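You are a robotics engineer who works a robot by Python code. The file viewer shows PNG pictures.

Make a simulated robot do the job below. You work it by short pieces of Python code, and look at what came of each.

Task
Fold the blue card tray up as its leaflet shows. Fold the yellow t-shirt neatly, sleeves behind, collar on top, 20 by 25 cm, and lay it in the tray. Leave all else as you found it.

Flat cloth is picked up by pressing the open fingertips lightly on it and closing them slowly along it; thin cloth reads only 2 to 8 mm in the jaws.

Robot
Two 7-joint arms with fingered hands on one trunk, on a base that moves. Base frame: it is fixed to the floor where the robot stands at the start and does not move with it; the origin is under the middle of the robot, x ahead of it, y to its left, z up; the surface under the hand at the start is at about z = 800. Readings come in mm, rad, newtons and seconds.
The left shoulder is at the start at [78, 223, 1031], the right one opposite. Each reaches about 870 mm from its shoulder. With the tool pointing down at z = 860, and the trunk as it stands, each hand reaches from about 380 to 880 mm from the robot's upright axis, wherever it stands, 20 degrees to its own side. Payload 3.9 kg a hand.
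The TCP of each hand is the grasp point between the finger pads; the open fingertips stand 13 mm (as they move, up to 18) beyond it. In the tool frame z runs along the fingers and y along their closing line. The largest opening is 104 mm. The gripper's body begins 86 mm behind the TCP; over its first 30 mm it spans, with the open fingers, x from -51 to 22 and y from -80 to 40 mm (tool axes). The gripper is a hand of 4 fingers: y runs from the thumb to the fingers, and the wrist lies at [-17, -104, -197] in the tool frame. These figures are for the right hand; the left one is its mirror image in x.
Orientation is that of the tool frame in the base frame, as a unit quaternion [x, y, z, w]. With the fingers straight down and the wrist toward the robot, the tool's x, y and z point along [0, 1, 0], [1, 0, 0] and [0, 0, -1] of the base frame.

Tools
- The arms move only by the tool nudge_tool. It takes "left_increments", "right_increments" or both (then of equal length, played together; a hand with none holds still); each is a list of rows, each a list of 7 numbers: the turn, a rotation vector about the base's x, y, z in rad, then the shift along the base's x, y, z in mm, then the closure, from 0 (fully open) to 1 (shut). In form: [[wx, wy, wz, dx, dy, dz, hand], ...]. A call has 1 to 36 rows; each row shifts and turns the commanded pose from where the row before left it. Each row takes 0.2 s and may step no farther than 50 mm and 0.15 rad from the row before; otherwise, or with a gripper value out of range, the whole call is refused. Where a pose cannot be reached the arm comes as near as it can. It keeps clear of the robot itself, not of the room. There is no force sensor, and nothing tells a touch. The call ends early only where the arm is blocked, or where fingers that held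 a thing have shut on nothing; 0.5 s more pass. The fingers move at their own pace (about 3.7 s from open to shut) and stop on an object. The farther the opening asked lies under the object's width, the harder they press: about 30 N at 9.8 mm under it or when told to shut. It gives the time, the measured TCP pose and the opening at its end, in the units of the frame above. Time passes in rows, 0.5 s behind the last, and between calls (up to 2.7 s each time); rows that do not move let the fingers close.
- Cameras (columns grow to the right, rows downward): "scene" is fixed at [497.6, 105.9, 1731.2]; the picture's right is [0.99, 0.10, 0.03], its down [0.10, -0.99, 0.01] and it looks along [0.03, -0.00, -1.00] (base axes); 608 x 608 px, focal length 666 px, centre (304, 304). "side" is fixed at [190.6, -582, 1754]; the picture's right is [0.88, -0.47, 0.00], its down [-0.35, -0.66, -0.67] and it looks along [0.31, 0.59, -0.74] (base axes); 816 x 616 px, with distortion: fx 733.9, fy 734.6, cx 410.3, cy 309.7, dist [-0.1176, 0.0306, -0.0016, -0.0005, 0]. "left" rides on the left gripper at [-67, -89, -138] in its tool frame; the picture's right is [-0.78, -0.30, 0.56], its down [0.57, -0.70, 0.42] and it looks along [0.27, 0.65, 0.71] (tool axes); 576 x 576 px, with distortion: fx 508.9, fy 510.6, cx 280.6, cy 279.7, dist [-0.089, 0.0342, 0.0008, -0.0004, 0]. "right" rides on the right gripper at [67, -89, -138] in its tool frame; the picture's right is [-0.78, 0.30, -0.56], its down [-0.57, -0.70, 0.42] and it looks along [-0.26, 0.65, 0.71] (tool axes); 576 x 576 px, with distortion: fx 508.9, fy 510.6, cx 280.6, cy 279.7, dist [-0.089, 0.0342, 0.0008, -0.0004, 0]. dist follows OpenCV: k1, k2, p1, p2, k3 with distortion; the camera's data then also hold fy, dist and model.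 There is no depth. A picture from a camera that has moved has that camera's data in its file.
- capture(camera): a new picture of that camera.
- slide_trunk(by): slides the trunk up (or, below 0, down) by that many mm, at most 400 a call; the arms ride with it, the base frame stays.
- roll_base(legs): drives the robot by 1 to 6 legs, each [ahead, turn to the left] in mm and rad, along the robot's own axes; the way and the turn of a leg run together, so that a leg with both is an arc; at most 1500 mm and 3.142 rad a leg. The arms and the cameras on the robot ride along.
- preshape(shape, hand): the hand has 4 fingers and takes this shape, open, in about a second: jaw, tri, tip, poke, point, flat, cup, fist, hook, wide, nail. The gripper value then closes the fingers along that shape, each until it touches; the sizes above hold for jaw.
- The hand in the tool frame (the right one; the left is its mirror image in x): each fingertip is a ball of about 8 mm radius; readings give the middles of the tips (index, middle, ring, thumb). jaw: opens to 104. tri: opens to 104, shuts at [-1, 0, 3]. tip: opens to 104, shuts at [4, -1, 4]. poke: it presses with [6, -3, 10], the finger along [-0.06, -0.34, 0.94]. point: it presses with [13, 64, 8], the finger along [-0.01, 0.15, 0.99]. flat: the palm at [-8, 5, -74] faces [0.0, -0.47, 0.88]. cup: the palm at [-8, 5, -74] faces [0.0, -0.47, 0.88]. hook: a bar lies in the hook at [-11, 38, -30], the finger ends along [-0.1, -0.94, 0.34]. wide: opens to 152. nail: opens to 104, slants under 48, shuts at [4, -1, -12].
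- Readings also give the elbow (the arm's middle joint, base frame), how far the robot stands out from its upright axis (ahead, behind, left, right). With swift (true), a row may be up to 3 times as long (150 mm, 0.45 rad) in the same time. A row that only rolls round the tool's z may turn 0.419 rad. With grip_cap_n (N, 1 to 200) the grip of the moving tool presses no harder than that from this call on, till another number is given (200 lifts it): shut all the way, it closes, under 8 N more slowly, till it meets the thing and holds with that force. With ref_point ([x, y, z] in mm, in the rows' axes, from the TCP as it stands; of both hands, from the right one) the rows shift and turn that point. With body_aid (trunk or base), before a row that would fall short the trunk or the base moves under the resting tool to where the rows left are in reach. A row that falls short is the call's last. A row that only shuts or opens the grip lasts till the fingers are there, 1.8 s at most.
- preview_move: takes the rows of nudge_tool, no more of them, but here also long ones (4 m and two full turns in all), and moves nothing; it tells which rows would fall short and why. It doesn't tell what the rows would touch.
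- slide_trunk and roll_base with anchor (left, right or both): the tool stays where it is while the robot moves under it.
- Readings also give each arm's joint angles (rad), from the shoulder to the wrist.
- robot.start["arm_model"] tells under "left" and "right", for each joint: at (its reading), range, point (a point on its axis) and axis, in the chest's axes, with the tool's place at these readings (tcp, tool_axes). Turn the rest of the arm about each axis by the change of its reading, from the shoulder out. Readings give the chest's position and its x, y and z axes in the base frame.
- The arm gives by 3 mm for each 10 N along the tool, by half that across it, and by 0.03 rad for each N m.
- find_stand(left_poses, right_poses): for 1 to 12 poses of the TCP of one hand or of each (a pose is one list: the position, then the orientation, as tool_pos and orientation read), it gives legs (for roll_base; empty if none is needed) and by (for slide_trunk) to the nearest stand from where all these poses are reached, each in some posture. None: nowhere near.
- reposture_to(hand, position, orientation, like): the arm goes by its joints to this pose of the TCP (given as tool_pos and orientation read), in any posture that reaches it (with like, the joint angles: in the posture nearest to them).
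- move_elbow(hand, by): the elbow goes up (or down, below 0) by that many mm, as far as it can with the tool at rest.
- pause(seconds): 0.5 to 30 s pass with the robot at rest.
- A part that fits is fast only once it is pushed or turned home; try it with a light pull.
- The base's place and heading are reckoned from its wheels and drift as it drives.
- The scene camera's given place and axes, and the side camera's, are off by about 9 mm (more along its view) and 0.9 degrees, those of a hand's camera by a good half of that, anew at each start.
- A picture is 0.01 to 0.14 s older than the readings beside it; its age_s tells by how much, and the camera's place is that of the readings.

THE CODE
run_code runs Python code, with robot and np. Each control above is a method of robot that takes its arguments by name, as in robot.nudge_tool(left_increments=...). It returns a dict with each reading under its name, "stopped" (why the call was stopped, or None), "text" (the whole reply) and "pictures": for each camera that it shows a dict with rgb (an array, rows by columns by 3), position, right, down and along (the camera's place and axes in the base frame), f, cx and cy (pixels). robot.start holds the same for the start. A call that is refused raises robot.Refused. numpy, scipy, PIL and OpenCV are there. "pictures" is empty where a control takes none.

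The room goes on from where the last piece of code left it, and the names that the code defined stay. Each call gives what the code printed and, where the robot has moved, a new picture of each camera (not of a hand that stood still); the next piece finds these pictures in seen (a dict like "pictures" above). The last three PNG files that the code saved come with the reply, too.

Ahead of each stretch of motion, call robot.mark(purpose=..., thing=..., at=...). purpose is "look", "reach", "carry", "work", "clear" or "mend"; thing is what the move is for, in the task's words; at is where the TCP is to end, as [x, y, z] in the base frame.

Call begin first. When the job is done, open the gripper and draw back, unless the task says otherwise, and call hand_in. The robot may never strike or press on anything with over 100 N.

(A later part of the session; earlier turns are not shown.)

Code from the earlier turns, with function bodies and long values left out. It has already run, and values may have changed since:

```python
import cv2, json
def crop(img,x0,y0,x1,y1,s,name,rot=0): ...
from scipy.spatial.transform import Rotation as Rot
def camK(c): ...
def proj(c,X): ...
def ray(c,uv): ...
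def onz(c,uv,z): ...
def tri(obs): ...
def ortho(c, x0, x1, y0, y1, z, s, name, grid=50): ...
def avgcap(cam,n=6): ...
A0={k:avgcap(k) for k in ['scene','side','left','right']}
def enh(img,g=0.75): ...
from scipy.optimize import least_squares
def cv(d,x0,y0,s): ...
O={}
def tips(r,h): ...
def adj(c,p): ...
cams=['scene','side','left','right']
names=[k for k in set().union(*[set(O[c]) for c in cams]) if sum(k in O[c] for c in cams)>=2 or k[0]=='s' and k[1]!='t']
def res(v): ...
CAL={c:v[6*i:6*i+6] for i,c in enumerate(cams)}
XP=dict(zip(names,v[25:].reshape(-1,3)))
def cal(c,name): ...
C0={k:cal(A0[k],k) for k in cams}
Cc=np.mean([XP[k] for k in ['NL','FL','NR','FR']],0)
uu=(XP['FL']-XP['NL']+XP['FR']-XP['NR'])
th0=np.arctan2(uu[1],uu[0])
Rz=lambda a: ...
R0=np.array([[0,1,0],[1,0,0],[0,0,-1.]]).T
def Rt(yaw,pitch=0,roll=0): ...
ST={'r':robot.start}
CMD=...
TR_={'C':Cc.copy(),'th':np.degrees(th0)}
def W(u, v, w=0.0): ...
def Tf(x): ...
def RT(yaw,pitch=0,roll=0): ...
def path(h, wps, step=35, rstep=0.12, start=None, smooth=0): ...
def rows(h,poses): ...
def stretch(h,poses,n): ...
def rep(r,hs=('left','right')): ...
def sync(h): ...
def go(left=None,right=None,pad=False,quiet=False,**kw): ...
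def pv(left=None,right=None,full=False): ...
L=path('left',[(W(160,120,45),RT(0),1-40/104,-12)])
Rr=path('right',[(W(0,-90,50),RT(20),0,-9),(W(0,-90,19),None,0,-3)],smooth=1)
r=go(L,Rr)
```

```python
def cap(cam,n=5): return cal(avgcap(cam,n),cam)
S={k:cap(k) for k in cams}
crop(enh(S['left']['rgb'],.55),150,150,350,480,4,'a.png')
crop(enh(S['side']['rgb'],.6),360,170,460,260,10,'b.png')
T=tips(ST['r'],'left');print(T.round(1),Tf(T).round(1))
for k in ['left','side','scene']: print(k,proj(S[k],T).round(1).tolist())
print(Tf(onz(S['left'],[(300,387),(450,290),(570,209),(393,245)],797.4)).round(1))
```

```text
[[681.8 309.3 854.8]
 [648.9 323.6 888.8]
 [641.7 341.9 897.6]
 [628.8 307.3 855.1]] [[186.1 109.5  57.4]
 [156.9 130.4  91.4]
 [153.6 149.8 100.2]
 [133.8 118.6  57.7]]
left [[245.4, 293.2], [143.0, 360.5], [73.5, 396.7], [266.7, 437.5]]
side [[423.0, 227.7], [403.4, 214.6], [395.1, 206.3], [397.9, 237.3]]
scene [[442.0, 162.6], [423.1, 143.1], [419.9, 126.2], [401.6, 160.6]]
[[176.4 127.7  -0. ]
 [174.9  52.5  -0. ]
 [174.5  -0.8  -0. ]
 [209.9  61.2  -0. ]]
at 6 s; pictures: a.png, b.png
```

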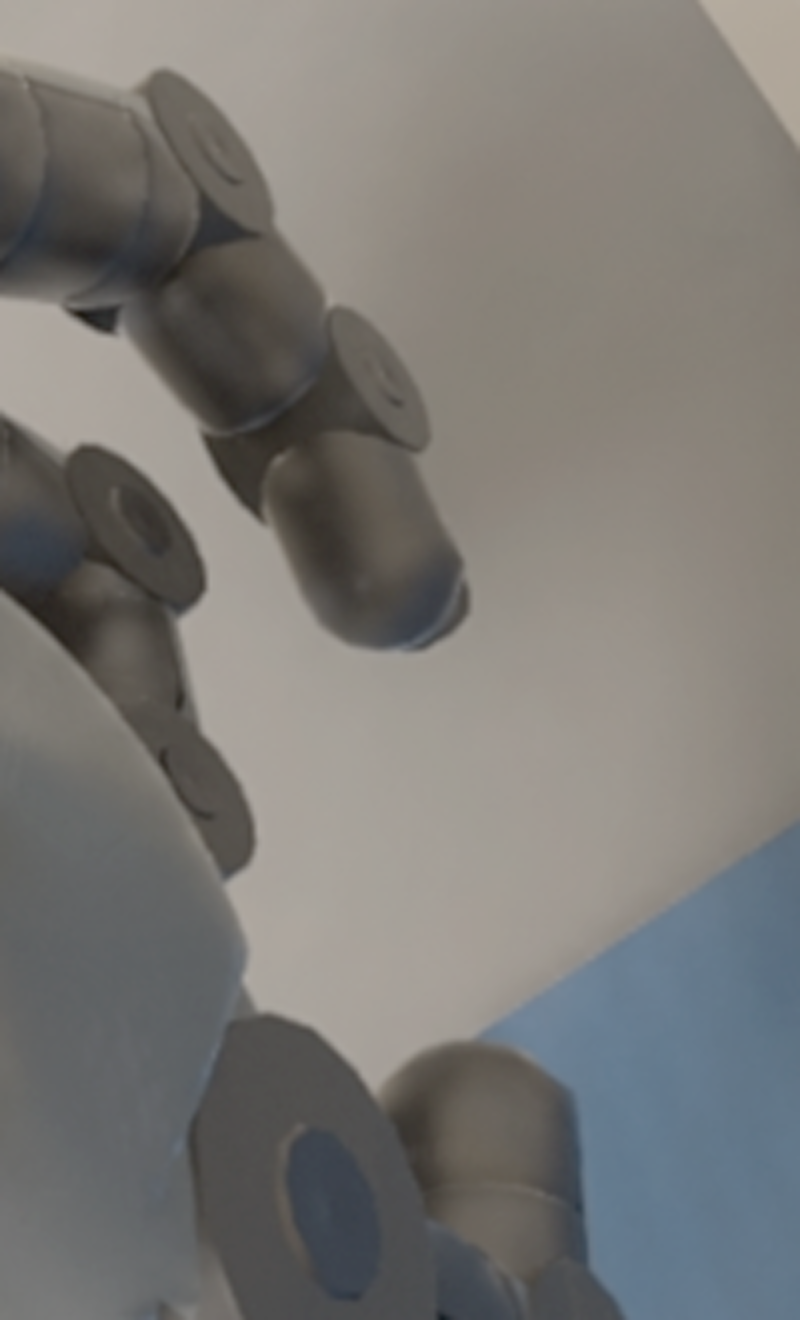

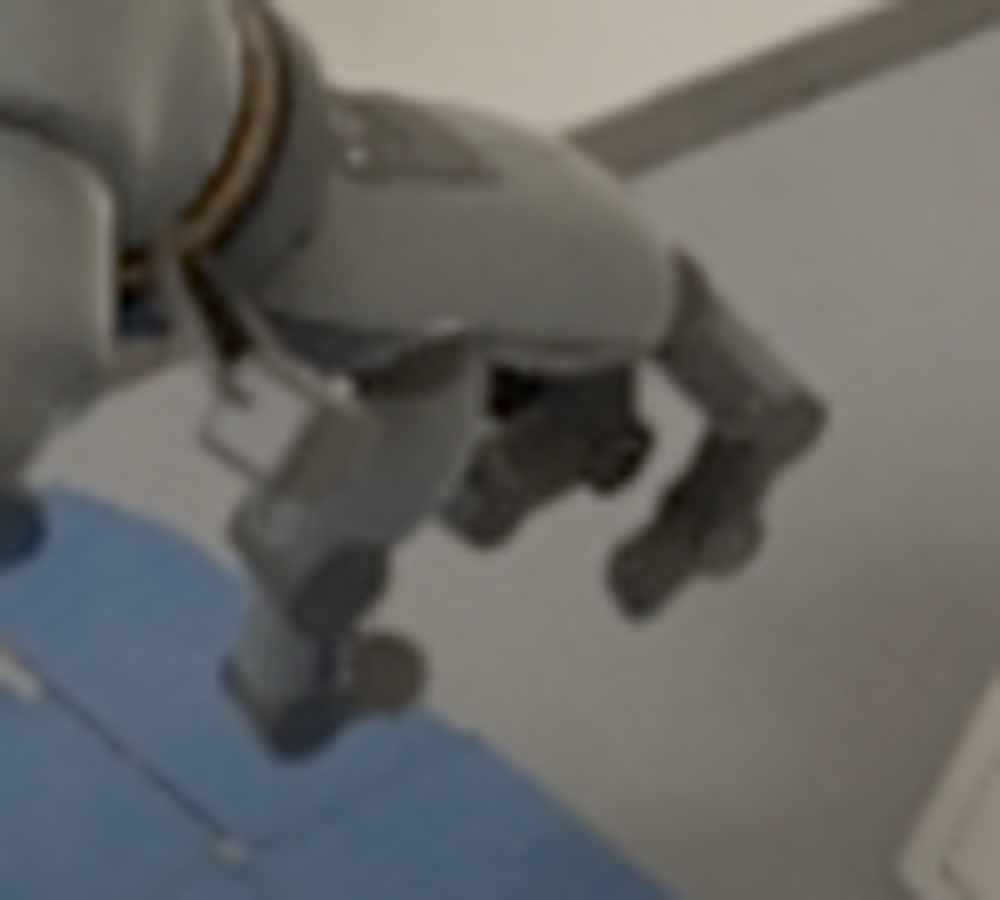

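```python
def toolpt(c,r,h,uv,xt):
    R=Rot.from_quat(r[h+'_orientation']).as_matrix();p0=np.array(r[h+'_tool_pos'])
    p,v=ray(c,[uv]);p=(p-p0)@R;v=v[0]@R;return (p+v*(xt-p[0])/v[0]).round(1)
r=ST['r']
for nm,uv,xt in[('pip',(203.7,187.5),-20),('dip',(245.5,244.5),-19),('tip',(242.5,288.5),-10.2),('nail',(262.5,307.5),-10.2),('thIP',(232,453),-12),('thDIP',(302,500),-11),('thtip',(270,435),-1.2)]:
    print(nm,toolpt(S['left'],r,'left',uv,xt))
r=robot.start
for nm,uv,xt in[('pip',(213.7,210.5),-20),('dip',(247.5,230.5),-20),('tip',(251.5,248.7),-11.8),('thIP',(240,436),-10),('thDIP',(315,512),-9)]:
    print(nm,toolpt(C0['left'],r,'left',uv,xt))
```

```text
pip [-20.   57.1 -36.4]
dip [-19.   40.7 -17.2]
tip [-10.2  27.5 -13.5]
nail [-10.2  23.9  -3. ]
thIP [-12.  -44.4 -49.1]
thDIP [-11.  -51.5 -23.2]
thtip [ -1.2 -25.2 -10.6]
pip [-20.   45.5 -34.6]
dip [-20.   51.8 -12.4]
tip [-11.8  60.6   4.5]
thIP [-10.  -37.2 -40.9]
thDIP [ -9.  -52.7 -14.6]
at 6 s; pictures: none, as the robot has not moved
```

```python
NI={'left':np.array([-10.2,22,-2.6]),'right':np.array([10.2,22,-2.6])}
def at(pt,R,off): return np.asarray(pt)-R@off
Rl=RT(0,5)
robot.mark(purpose='reach',thing='blue card tray',at=at(W(186,110,-2),Rl,NI['left']).tolist())
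L=path('left',[(at(W(186,110,10),Rl,NI['left']),Rl,None,-3),(at(W(186,110,-2),Rl,NI['left']),Rl,None,4)])
Rr=path('right',[(W(0,-90,10),None,0,2)])
r=go(L,Rr,grip_cap_n=10)
S={k:cap(k) for k in ['left','side']}
crop(enh(S['left']['rgb'],.55),170,200,370,420,5,'a.png')
```

```text
left [656.8, 314.6, 794.7] err [-1.  -0.5 -0. ] [-0.001 -0.001 -0.001] open 39.6 tips [[-10.2, 25.7, -12.6], [10.6, -3.4, -45.9], [30.0, -7.5, -53.7], [-0.3, -29.8, -13.9]]
right [541.3, 76.5, 811.3] err [-0.   1.1  3.9] [ 0.004 -0.009 -0.003] open 103.1 tips [[11.9, 59.7, 3.5], [-11.4, 59.9, 3.7], [-35.1, 59.7, 0.3], [0.3, -59.3, 1.7]]
t 8.0 stopped None
at 8 s; pictures: scene, right, left, side, a.png
```

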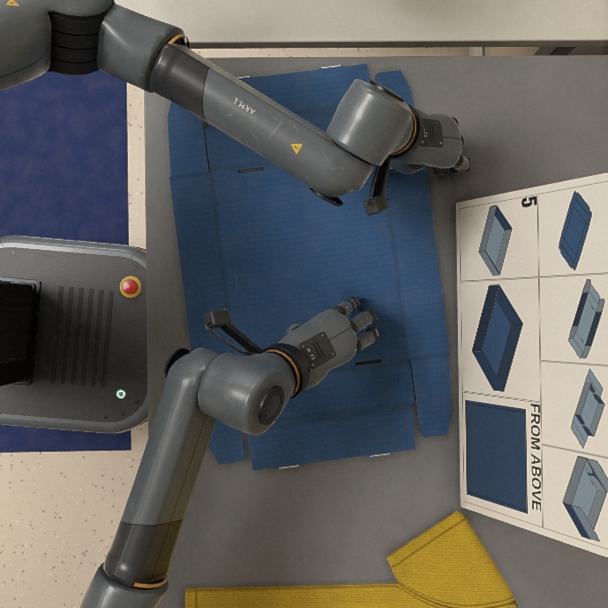

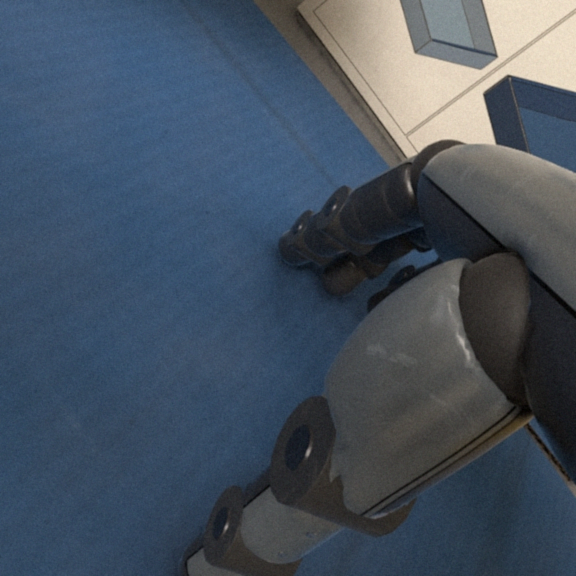

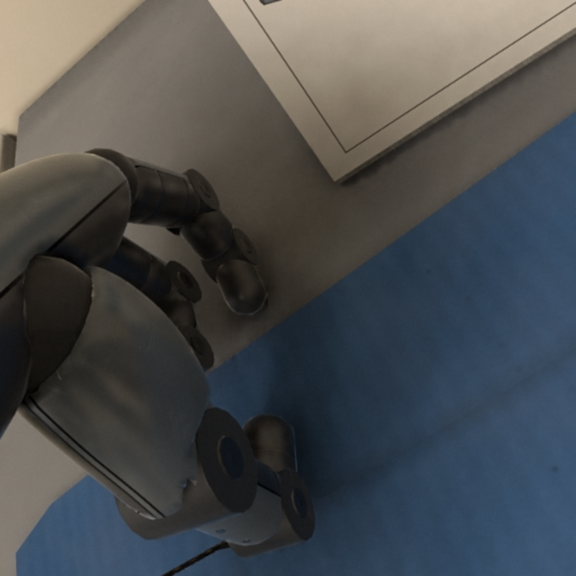

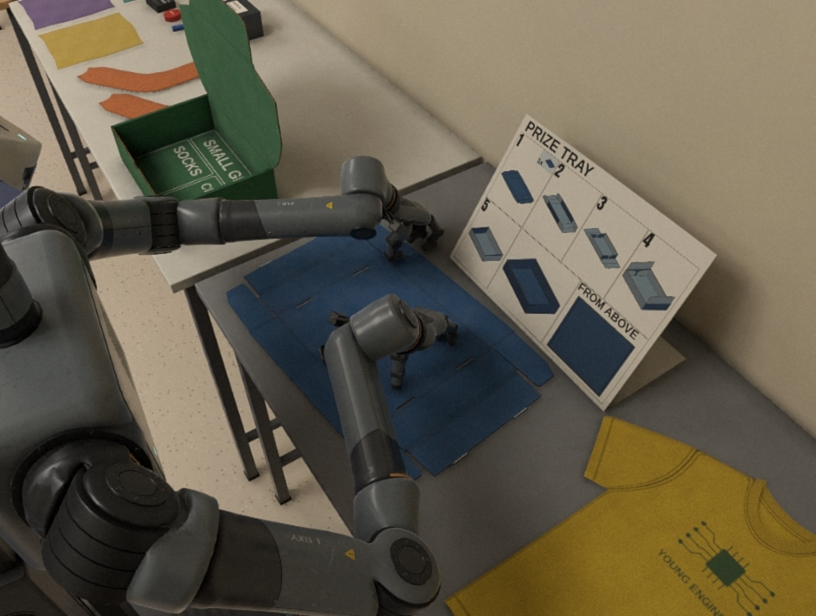

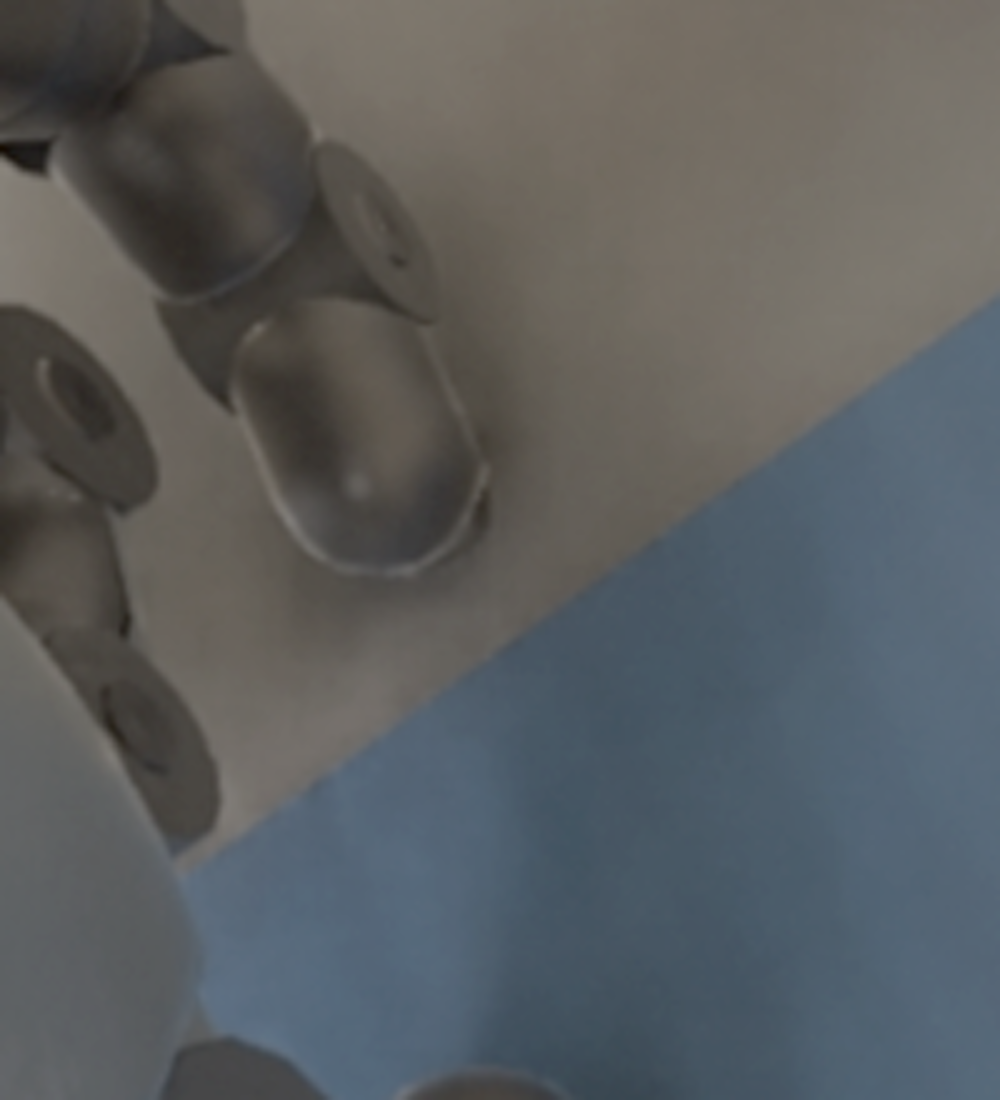

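```python
Rl=RT(0,7)
L=path('left',[(at(W(183,110,-4.5),Rl,NI['left']),Rl,None,-2)])
r=go(L)
S={k:cap(k) for k in ['left']}
crop(enh(S['left']['rgb'],.55),170,250,370,520,4,'a.png')
print(r['text'])
```

```text
left [654.6, 314.1, 794.2] err [-0.3 -0.4  1.2] [-0.001 -0.003 -0.002] open 40.1 tips [[-10.2, 25.7, -12.6], [10.6, -3.4, -45.9], [30.0, -7.5, -53.7], [-0.3, -29.8, -13.9]]
t 9.5 stopped None
clock: 9.5
left_tool_pos: [654.6, 314.1, 794.2]
left_orientation: [0.629, 0.775, -0.047, -0.037]
left_opening: 40.1
left_shape: nail
left_fingertips: [[-10.2, 25.7, -12.6], [10.6, -3.4, -45.9], [30.0, -7.5, -53.7], [-0.3, -29.8, -13.9]]
left_joint angles: [0.511, 0.754, -0.527, 1.496, 0.557, -1.204, 0.733]
left_elbow: [232.9, 396.2, 986.0]
right_tool_pos: [540.9, 76.2, 811.7]
right_orientation: [0.486, 0.874, 0.005, 0.004]
right_opening: 103.9
right_shape: jaw
right_fingertips: [[11.9, 59.7, 3.5], [-11.4, 59.9, 3.7], [-35.1, 59.7, 0.3], [0.3, -59.3, 1.7]]
right_joint angles: [0.826, 0.508, -1.19, 1.784, 0.442, -1.117, 0.901]
right_elbow: [305.1, -308.1, 997.0]
left joints allow a turn about the tool's z of: [1.396, -1.571]
trunk travel left (down, up): [-613.0, 327.0]
robot x, y, heading: [-3.2, 0.5, 0.0]
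stands out: [730.0, 240.0, 470.0, 370.0]
chest position: [-1.1, -0.2, 1159.9]
chest axes: [[1.0, -0.0001, 0.0011], [0.0001, 1.0, 0.0005], [-0.0011, -0.0005, 1.0]]
at 10 s; pictures: scene, side, a.png
```

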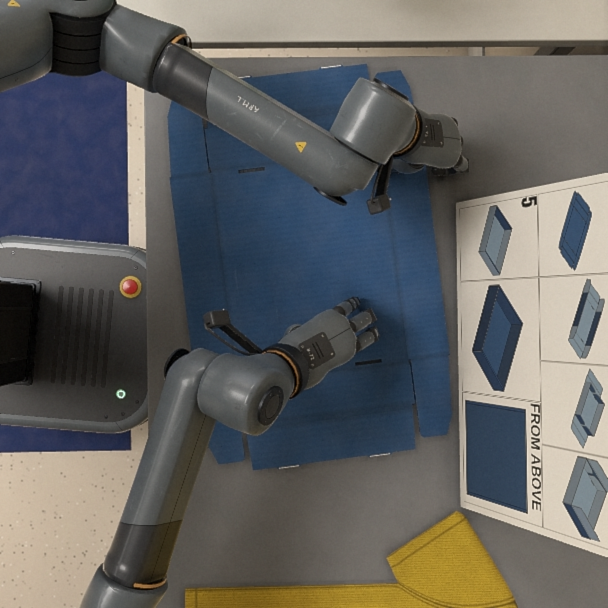

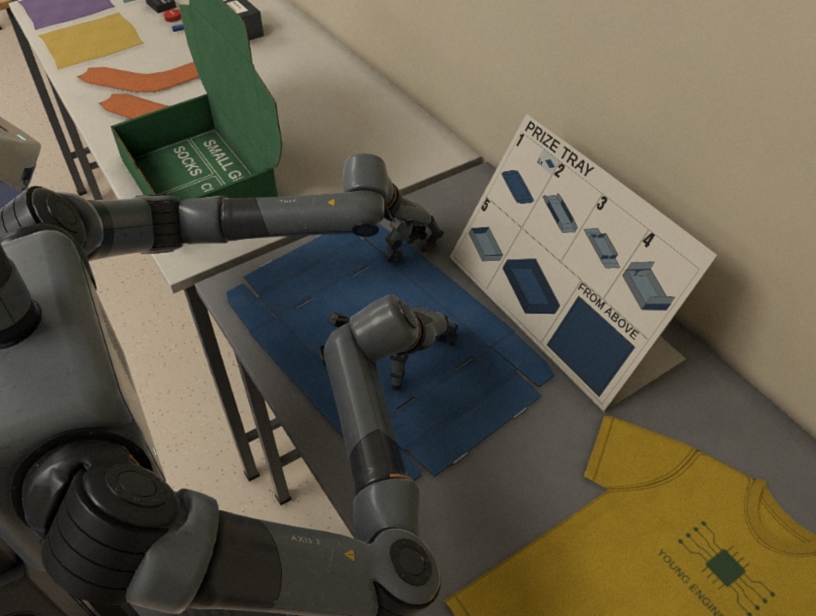

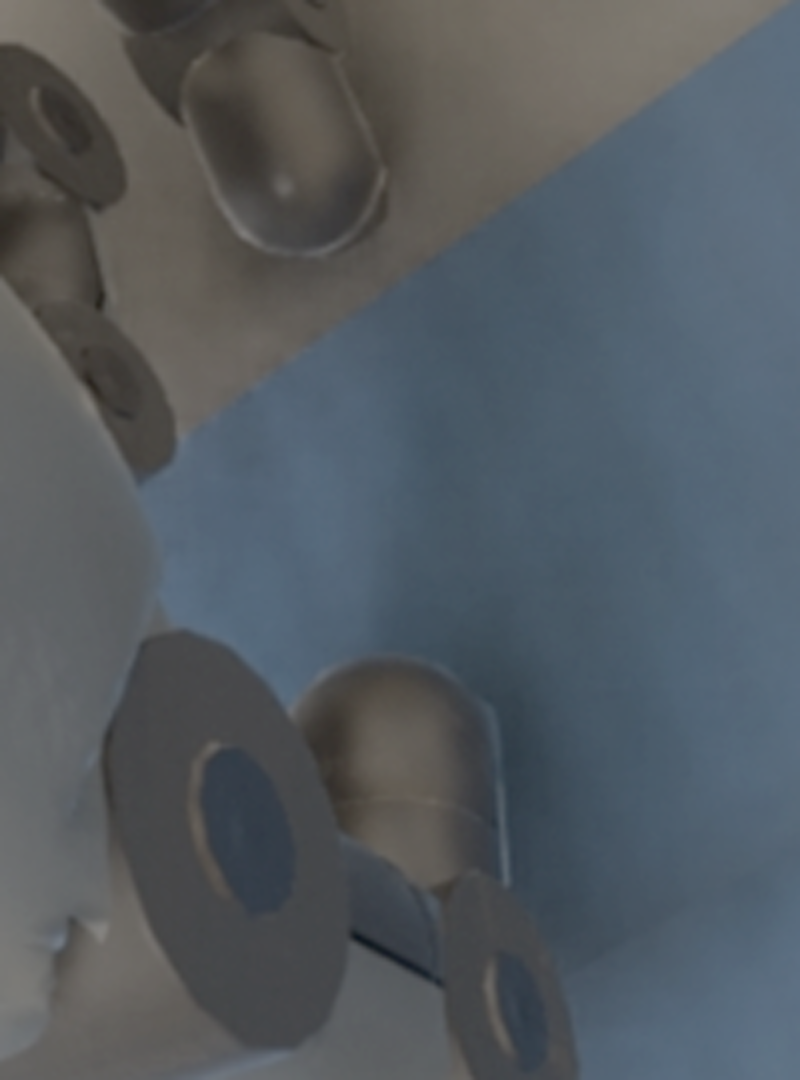

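```python
r=ST['r']
c=S['left']
pts=[(170+x/4,250+y/4) for x,y in[(200,428),(400,285),(600,140)]]
for z in(795.6,796.6,797.6): print(z,Tf(onz(c,pts,z)).round(1).tolist())
print('nail',Tf(onz(c,[(170+365/4,250+228/4)],794.1)).round(1))
def toolW(r,h,off): return np.array(r[h+'_tool_pos'])+Rot.from_quat(r[h+'_orientation']).as_matrix()@off
print(Tf(toolW(r,'left',NI['left'])).round(1))
```

```text
795.6 [[176.9, 132.5, -1.8], [176.8, 108.7, -1.8], [176.9, 86.3, -1.8]]
796.6 [[176.3, 132.0, -0.8], [176.2, 108.3, -0.8], [176.3, 86.1, -0.8]]
797.6 [[175.6, 131.4, 0.2], [175.6, 107.9, 0.2], [175.6, 85.8, 0.2]]
nail [[185.  110.1  -3.3]]
[182.6 109.6  -3.2]
at 10 s; pictures: none, as the robot has not moved
```

```python
def arc(u0,w0,rad,a): a=np.radians(a);return u0+rad*np.cos(a),w0+rad*np.sin(a)
wp=[(at(W(171,110,-4.5),Rl,NI['left']),Rl,None,3)]
for a in(3,7,12,18,25):
    u,w=arc(121.5,-3.3,49.5,a);wp.append((at(W(u,110,w),Rl,NI['left']),Rl,None,-1))
robot.mark(purpose='work',thing='blue card tray: far long wall',at=wp[-1][0].tolist())
r=go(path('left',wp))
S={k:cap(k) for k in ['left','side']}
crop(enh(S['left']['rgb'],.55),170,250,370,520,4,'a.png')
crop(enh(S['side']['rgb'],.7),330,190,590,410,5,'b.png')
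```

```text
left [638.6, 311.2, 814.5] err [-0.   0.2 -0.6] [-0.003  0.001 -0.002] open 39.8 tips [[-9.7, 27.0, -12.4], [10.6, -3.4, -45.9], [30.0, -7.5, -53.7], [-0.3, -29.8, -13.9]]
t 12.4 stopped None
at 12 s; pictures: scene, left, side, a.png, b.png
```

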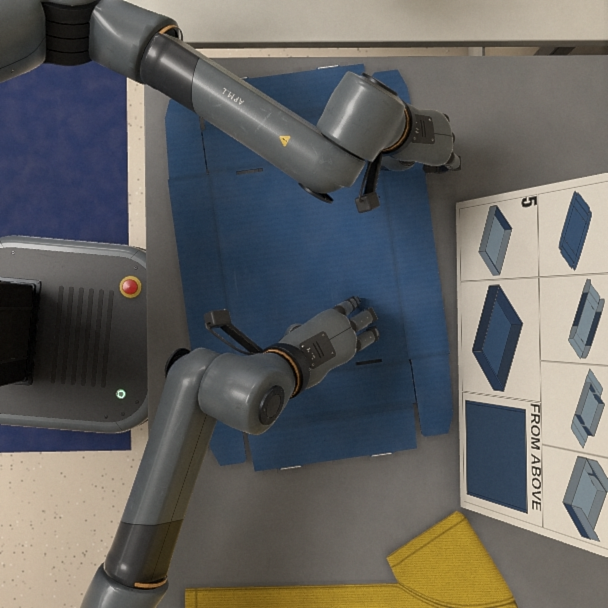

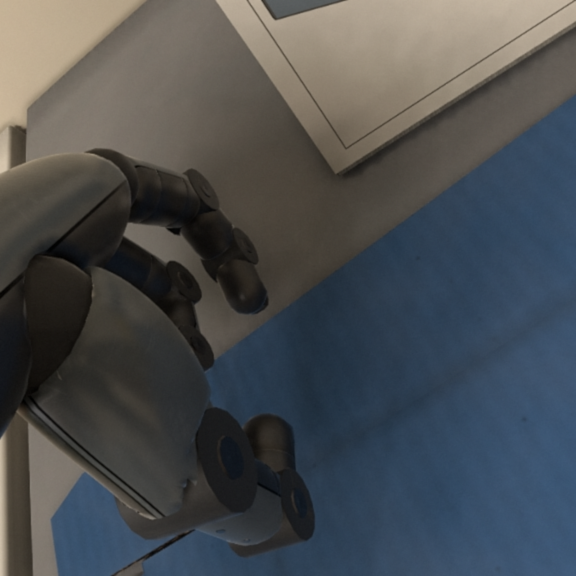

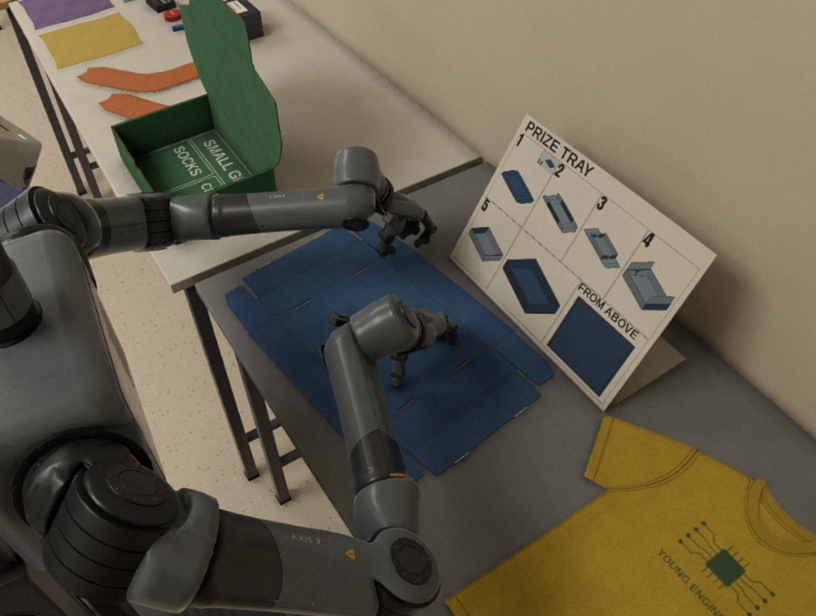

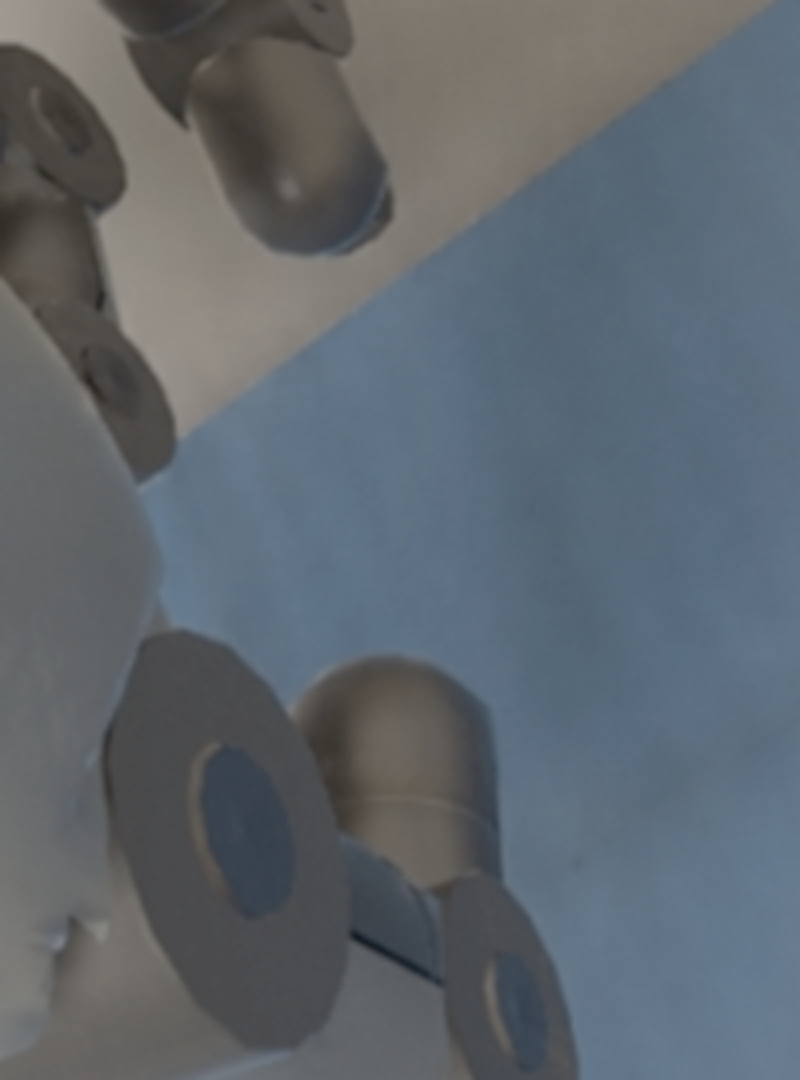

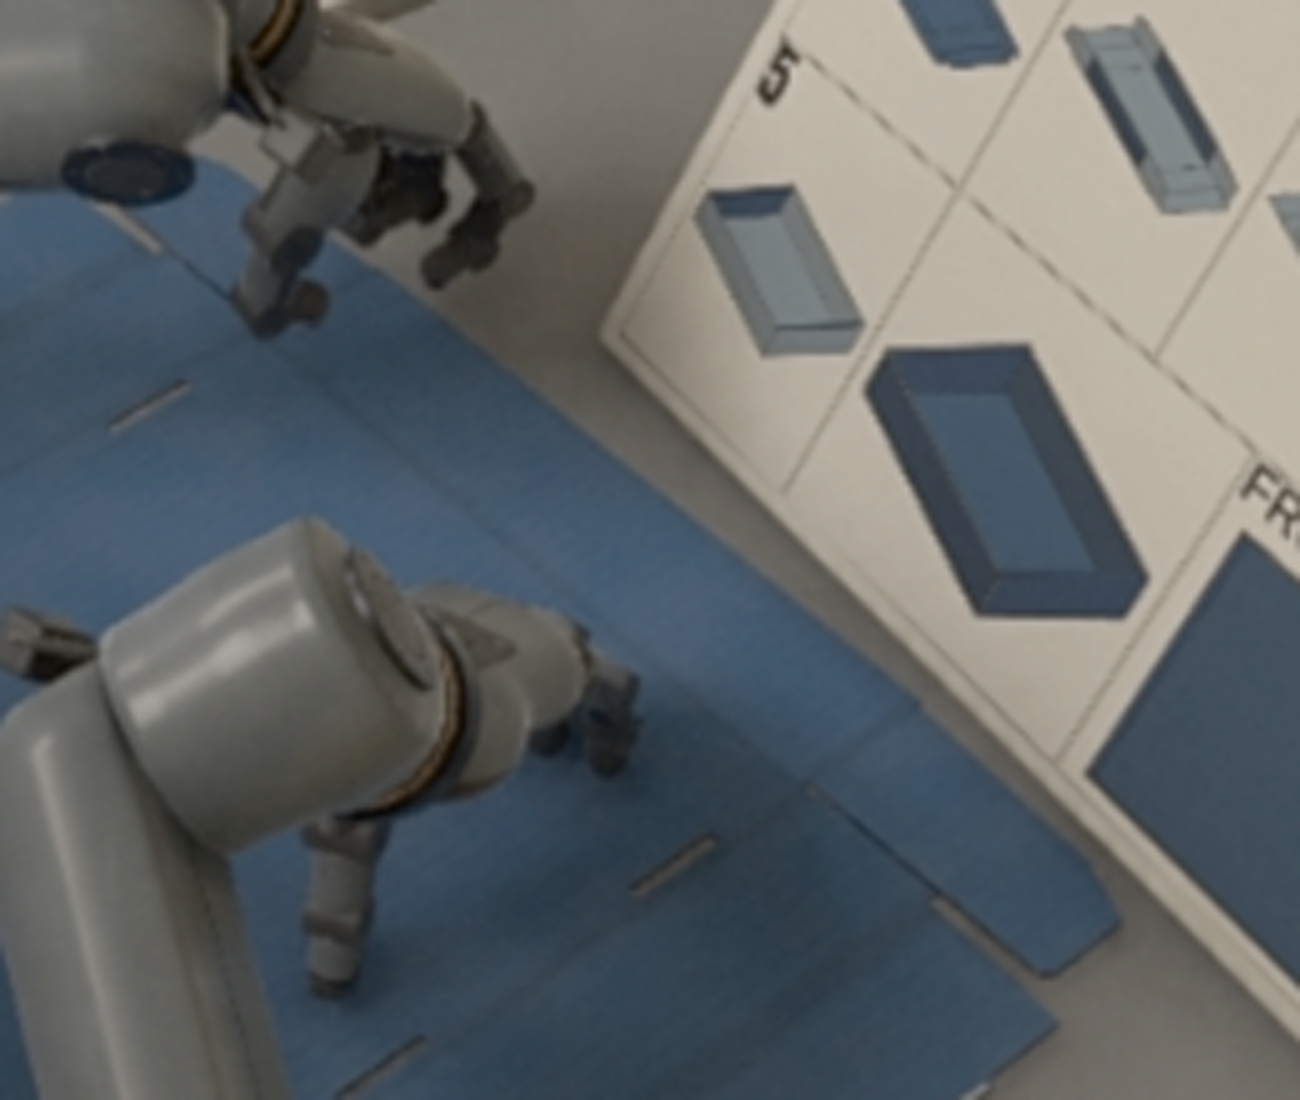

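```python
def trayfit(c,pts,z=797.4):
    # pts: {(u,v):(px,py)}
    U=np.array(list(pts.keys()),float);X=onz(c,list(pts.values()),z)[:,:2]
    Um,Xm=U.mean(0),X.mean(0);H=(U-Um).T@(X-Xm);a=np.arctan2(H[0,1]-H[1,0],H[0,0]+H[1,1])
    R=Rz(a)[:2,:2];t=Xm-R@Um
    return np.r_[t,z],np.degrees(a),np.abs(U@R.T+t-X).max()
def slots(c,dbg=False):
    # finds the four slots near their expected place in a rectified view
    out={}
    for u in(-63.5,63.5):
        for v in(-142.4,142.4):
            g=np.arange(-30,30.1,.5);gv=np.arange(-12,12.1,.5)
            G=np.array([[W(u+a,v+b) for a in g] for b in gv]);uv=(proj(c,G)-.5).astype(np.float32)
            im=cv2.remap(c['rgb'],uv[...,0],uv[...,1],cv2.INTER_LINEAR).astype(np.float32)
            f=(im[...,0]-im[...,2])/(im.sum(-1)+1)
            t=np.zeros((22,86),np.float32);t[6:16,6:80]=1
            m=cv2.matchTemplate(f,t,cv2.TM_CCOEFF_NORMED);_,s,_,l=cv2.minMaxLoc(m)
            if dbg: print(u,v,round(s,2),g[l[0]]+21.25,gv[l[1]]+5.25)
            if s>.7: out[(u,v)]=proj(c,W(u+g[l[0]]+21.25,v+gv[l[1]]+5.25))
    return out
def retray(c=None,setit=True):
    c=c or cap('scene');s=slots(c)
    if len(s)<2: print('slots found',len(s));return
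    Cn,th,e=trayfit(c,s);print('tray',Cn.round(1),round(th,2),'n',len(s),'err',round(e,1),'moved',(Cn-TR_['C']).round(1),round(th-TR_['th'],2))
    if setit: TR_['C'],TR_['th']=Cn,th
retray(C0['scene'],False)
retray()
rep(ST['r'])
c=cap('left');print(Tf(onz(c,[(170+x/4,250+y/4) for x,y in[(200,422),(400,279),(600,134)]],796.6)).round(1))
```

```text
tray [523.1 163.  797.4] 11.97 n 4 err 0.3 moved [ 0.5 -0.4 -0. ] -0.04
tray [521.1 162.1 797.4] 12.3 n 2 err 0.4 moved [-1.5 -1.3 -0. ] 0.28
left [638.6, 311.2, 814.5] err [-0.   0.2 -0.6] [-0.003  0.001 -0.002] open 39.8 tips [[-9.7, 27.0, -12.4], [10.6, -3.4, -45.9], [30.0, -7.5, -53.7], [-0.3, -29.8, -13.9]]
right [541.3, 76.8, 811.2] err [-0.   1.4  3.8] [ 0.004 -0.009 -0.003] open 103.5 tips [[11.9, 59.7, 3.5], [-11.3, 59.6, 3.2], [-35.1, 59.7, 0.3], [0.3, -59.3, 1.7]]
t 12.4 stopped None
[[176.2 144.   -0.8]
 [175.9 116.9  -0.8]
 [175.9  91.5  -0.8]]
at 12 s; pictures: none, as the robot has not moved
```

```python
from scipy.ndimage import map_coordinates
def blueness(c):
    im=c['rgb'].astype(np.float32);return (im[...,2]-im[...,0])/(im.sum(-1)+1)
def samp(f,c,X):
    uv=proj(c,X)-.5;return map_coordinates(f,[uv[...,1],uv[...,0]],order=1,mode='nearest')
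EDG={'far':[((177.2,-140),(177.2,140),(1,0))],'near':[((-176.8,-140),(-176.8,140),(-1,0))],
 'L':[((-40,268.5),(40,268.5),(0,1)),((-110,268.5),(-85,268.5),(0,1)),((85,268.5),(110,268.5),(0,1))],
 'R':[((-40,-269.5),(40,-269.5),(0,-1)),((-110,-269.5),(-85,-269.5),(0,-1)),((85,-269.5),(110,-269.5),(0,-1))],
 'Ls':[((113,220),(113,262),(1,0)),((-113,220),(-113,262),(-1,0))],'Rs':[((113,-220),(113,-262),(1,0)),((-113,-220),(-113,-262),(-1,0))]}
def edgefit(c,keys,rng=7,setit=True,useslots=True):
    f=blueness(c);Cs,ths=TR_['C'].copy(),TR_['th'];A=[];b=[];tag=[]
    s=np.arange(-rng,rng+.01,.25)
    for k in keys:
        for p0,p1,n in EDG[k]:
            p0,p1,n=map(np.array,(p0,p1,n))
            for t in np.linspace(0,1,int(np.linalg.norm(p1-p0)/5)+1):
                p=p0+(p1-p0)*t;g=samp(f,c,np.array([W(*(p+n*x)) for x in s]))
                d=g[:-12]-g[12:];i=np.argmax(d)
                if d[i]>.12 and 0<i<len(d)-1:
                    A.append([n[0],n[1],(-p[1]*n[0]+p[0]*n[1])]);b.append(s[i+6]);tag.append(k)
    if useslots:
        for (u,v),px in slots(c).items():
            q=Tf(onz(c,[px],797.4)[0])
            for _ in range(5): A+=[[1,0,-v],[0,1,u]];b+=[q[0]-u,q[1]-v];tag+=['s','s']
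    A=np.array(A,float);b=np.array(b)
    x=least_squares(lambda x:A@x-b,np.zeros(3),loss='cauchy',f_scale=.7,x_scale=[1,1,.005]).x
    Cn=W(x[0],x[1]);th=ths+np.degrees(x[2]);e=A@x-b;tag=np.array(tag)
    print('tray',Cn.round(1),round(th,2),'d',x[:2].round(1),round(np.degrees(x[2]),2),{k:(int((tag==k).sum()),round(float(np.median(e[tag==k])),1)) for k in set(tag)})
    if setit: TR_['C'],TR_['th']=Cn,th
edgefit(C0['scene'],['far','near','L','R'],setit=False)
edgefit(cap('scene'),['far','near','L','R'])
print(Tf(onz(c,[(170+x/4,250+y/4) for x,y in[(200,422),(400,279),(600,134)]],796.6)).round(1))
```

```text
tray [522.8 163.2 797.4] 11.96 d [1.8 0.7] -0.34 {np.str_('far'): (57, -0.2), np.str_('R'): (9, -0.5), np.str_('L'): (17, -0.9), np.str_('near'): (57, -0.4), np.str_('s'): (40, -0.1)}
tray [521.8 162.4 797.4] 12.67 d [0.8 0.1] 0.37 {np.str_('far'): (53, -0.2), np.str_('R'): (29, -0.3), np.str_('L'): (23, -0.9), np.str_('near'): (47, -0.4), np.str_('s'): (20, 0.3)}
[[176.3 142.8  -0.8]
 [175.9 115.6  -0.8]
 [175.7  90.3  -0.8]]
at 12 s; pictures: none, as the robot has not moved
```

```python
Rl=RT(0,3)
robot.mark(purpose='mend',thing='blue card tray: far long wall',at=at(W(167,105,-4.8),Rl,NI['left']).tolist())
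Rh=Rot.from_rotvec(np.radians(-.7)*(CMD['right'][1]@[1,0,0])).as_matrix()@CMD['right'][1]
Rr=path('right',[(CMD['right'][0]+[0,0,-4],Rh,0,-5)])
L=path('left',[(at(W(181,105,8),Rl,NI['left']),Rl,None,-2),(at(W(181,105,-4.8),Rl,NI['left']),Rl,None,-3),(None,None,None,-1),(at(W(167,105,-4.8),Rl,NI['left']),Rl,None,3)])
r=go(L,Rr,pad=True)
S={k:cap(k) for k in ['left','side','scene']}
crop(enh(S['left']['rgb'],.55),190,240,320,350,9,'a.png')
edgefit(S['scene'],['far','near','L','R'],setit=False)
```

```text
left [639.8, 307.0, 793.7] err [1.9 0.5 2.5] [ 0.002 -0.002  0.001] open 43.0 tips [[-10.2, 29.9, -10.8], [10.6, -3.4, -45.9], [30.0, -7.5, -53.7], [-0.3, -29.8, -13.9]]
right [541.0, 76.4, 810.4] err [-0.3  1.   7. ] [ 0.007 -0.011  0.001] open 96.3 tips [[11.9, 59.7, 3.5], [-11.7, 58.5, 3.9], [-35.1, 59.7, 0.3], [0.1, -60.9, 0.6]]
t 15.1 stopped None
tray [520.6 161.4 797.4] 13.21 d [-1.4 -0.7] 0.54 {np.str_('near'): (47, -0.3), np.str_('far'): (50, -0.2), np.str_('R'): (29, -0.4), np.str_('L'): (22, -0.8)}
at 15 s; pictures: scene, right, left, side, a.png
```

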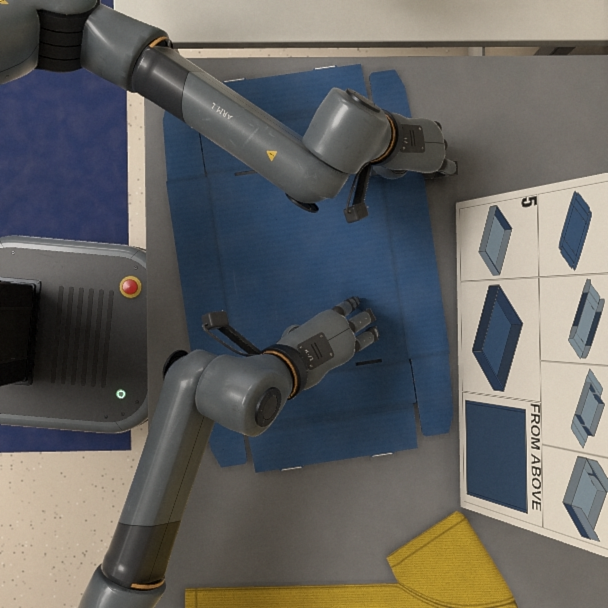

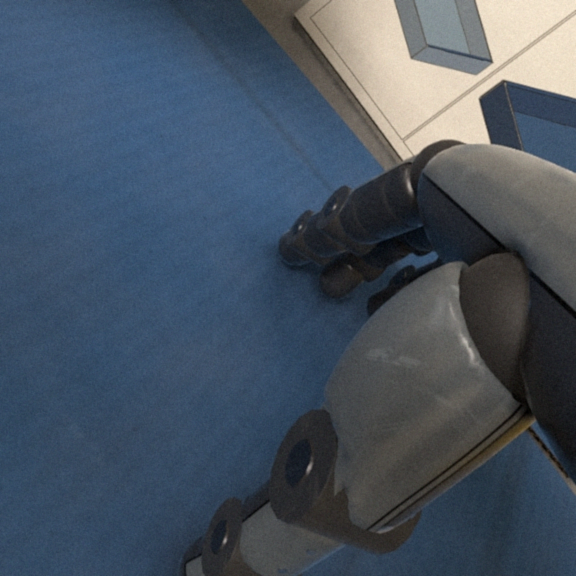

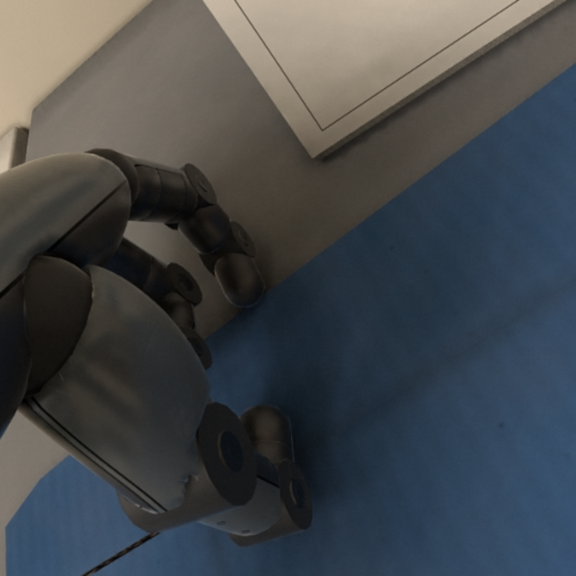

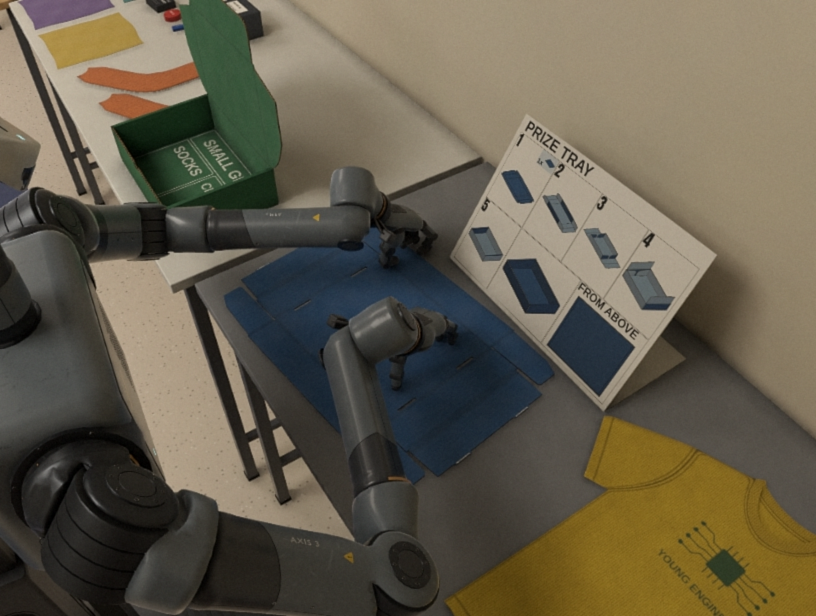

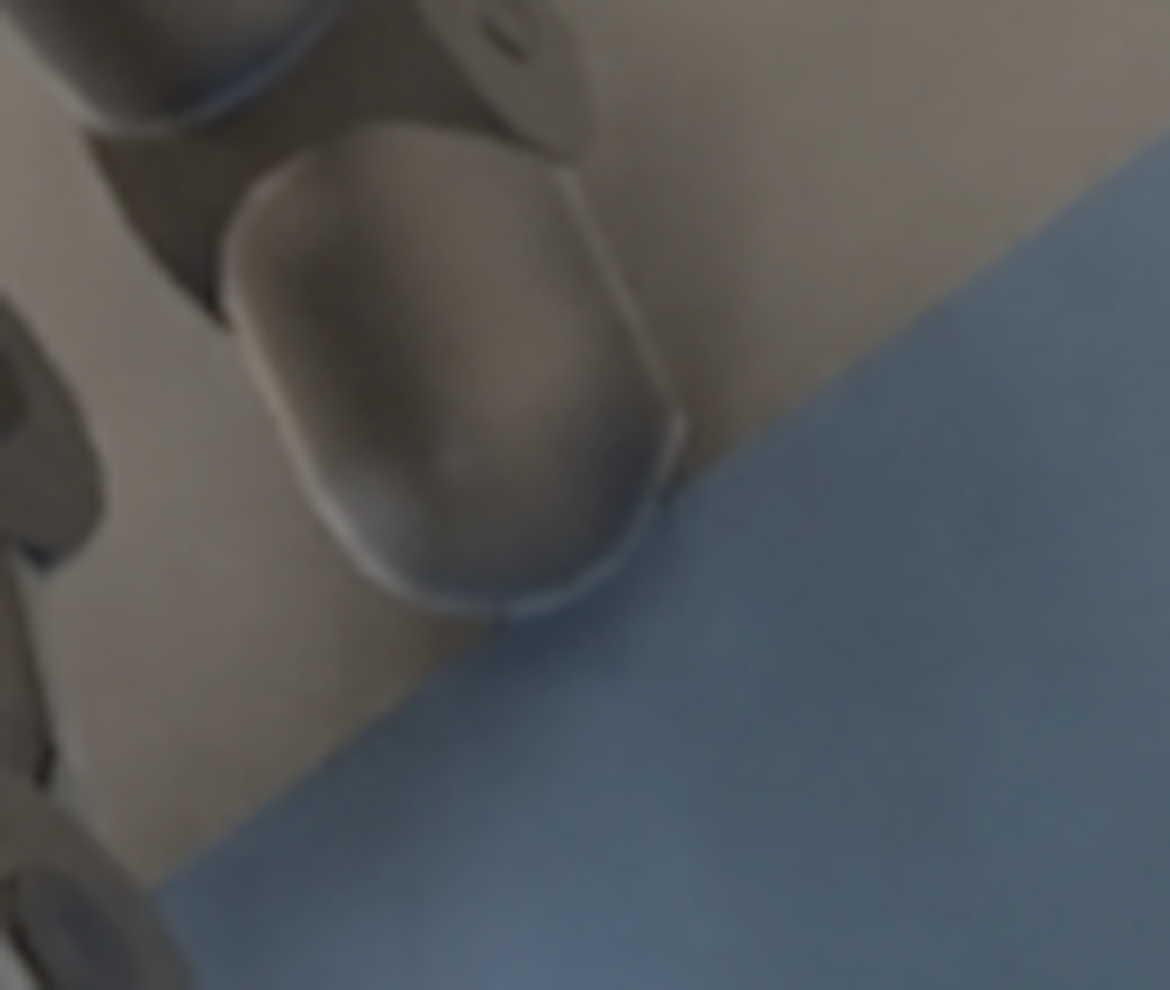

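```python
wp=[(at(W(166,105,-2),Rl,NI['left']),Rl,None,-1),(at(W(165.3,105,1.5),Rl,NI['left']),Rl,None,-1),(at(W(164.3,105,6),Rl,NI['left']),Rl,None,-1)]
robot.mark(purpose='work',thing='blue card tray: far long wall',at=wp[-1][0].tolist())
r=go(path('left',wp))
S={k:cap(k) for k in ['left','side','scene']}
crop(enh(S['left']['rgb'],.55),190,240,320,350,9,'a.png')
crop(enh(S['side']['rgb'],.7),330,190,590,410,5,'b.png')
edgefit(S['scene'],['near','L','R'],setit=False)
```

```text
STOPPED clock: 17.1
left_tool_pos: [636.0, 305.3, 801.5]
left_orientation: [0.625, 0.78, -0.021, -0.018]
left_opening: 39.8
left_shape: nail
left_fingertips: [[-9.9, 27.2, -11.8], [10.6, -3.4, -45.9], [30.0, -7.5, -53.7], [-1.1, -29.1, -12.9]]
left_joint angles: [0.414, 0.773, -0.504, 1.646, 0.456, -1.211, 0.815]
left_elbow: [208.2, 405.0, 976.0]
right_tool_pos: [541.2, 76.4, 811.3]
right_orientation: [0.483, 0.876, 0.009, 0.008]
right_opening: 93.8
right_shape: jaw
right_fingertips: [[11.9, 59.7, 3.5], [-11.1, 61.2, 4.0], [-35.1, 59.7, 0.3], [0.6, -56.9, 1.5]]
right_joint angles: [0.82, 0.513, -1.19, 1.792, 0.431, -1.108, 0.897]
right_elbow: [304.1, -308.8, 995.9]
left joints allow a turn about the tool's z of: [1.92, -1.92]
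trunk travel left (down, up): [-613.0, 327.0]
robot x, y, heading: [-3.1, 0.5, 0.0]
stands out: [710.0, 240.0, 480.0, 370.0]
chest position: [-0.1, 0.4, 1159.7]
chest axes: [[1.0, 0.0001, 0.0], [-0.0001, 1.0, -0.0001], [0.0, 0.0001, 1.0]]
stopped in row 3 (left hand): the held thing left the tool; the commanded pose is now the measured one
left [636.0, 305.3, 801.5] err [ 0.7 -0.6 -0.5] [ 0.001  0.003 -0.001] open 39.8 tips [[-9.9, 27.2, -11.8], [10.6, -3.4, -45.9], [30.0, -7.5, -53.7], [-1.1, -29.1, -12.9]]
t 17.1 stopped stopped in row 3 (left hand): the held thing left the tool; the commanded pose is now the measured one
tray [518.8 160.1 797.4] 13.94 d [-3.4 -1.5] 1.27 {np.str_('s'): (10, -1.7), np.str_('near'): (36, -0.0), np.str_('R'): (28, -0.4), np.str_('L'): (21, -1.0)}
at 17 s; pictures: scene, left, side, a.png, b.png
```

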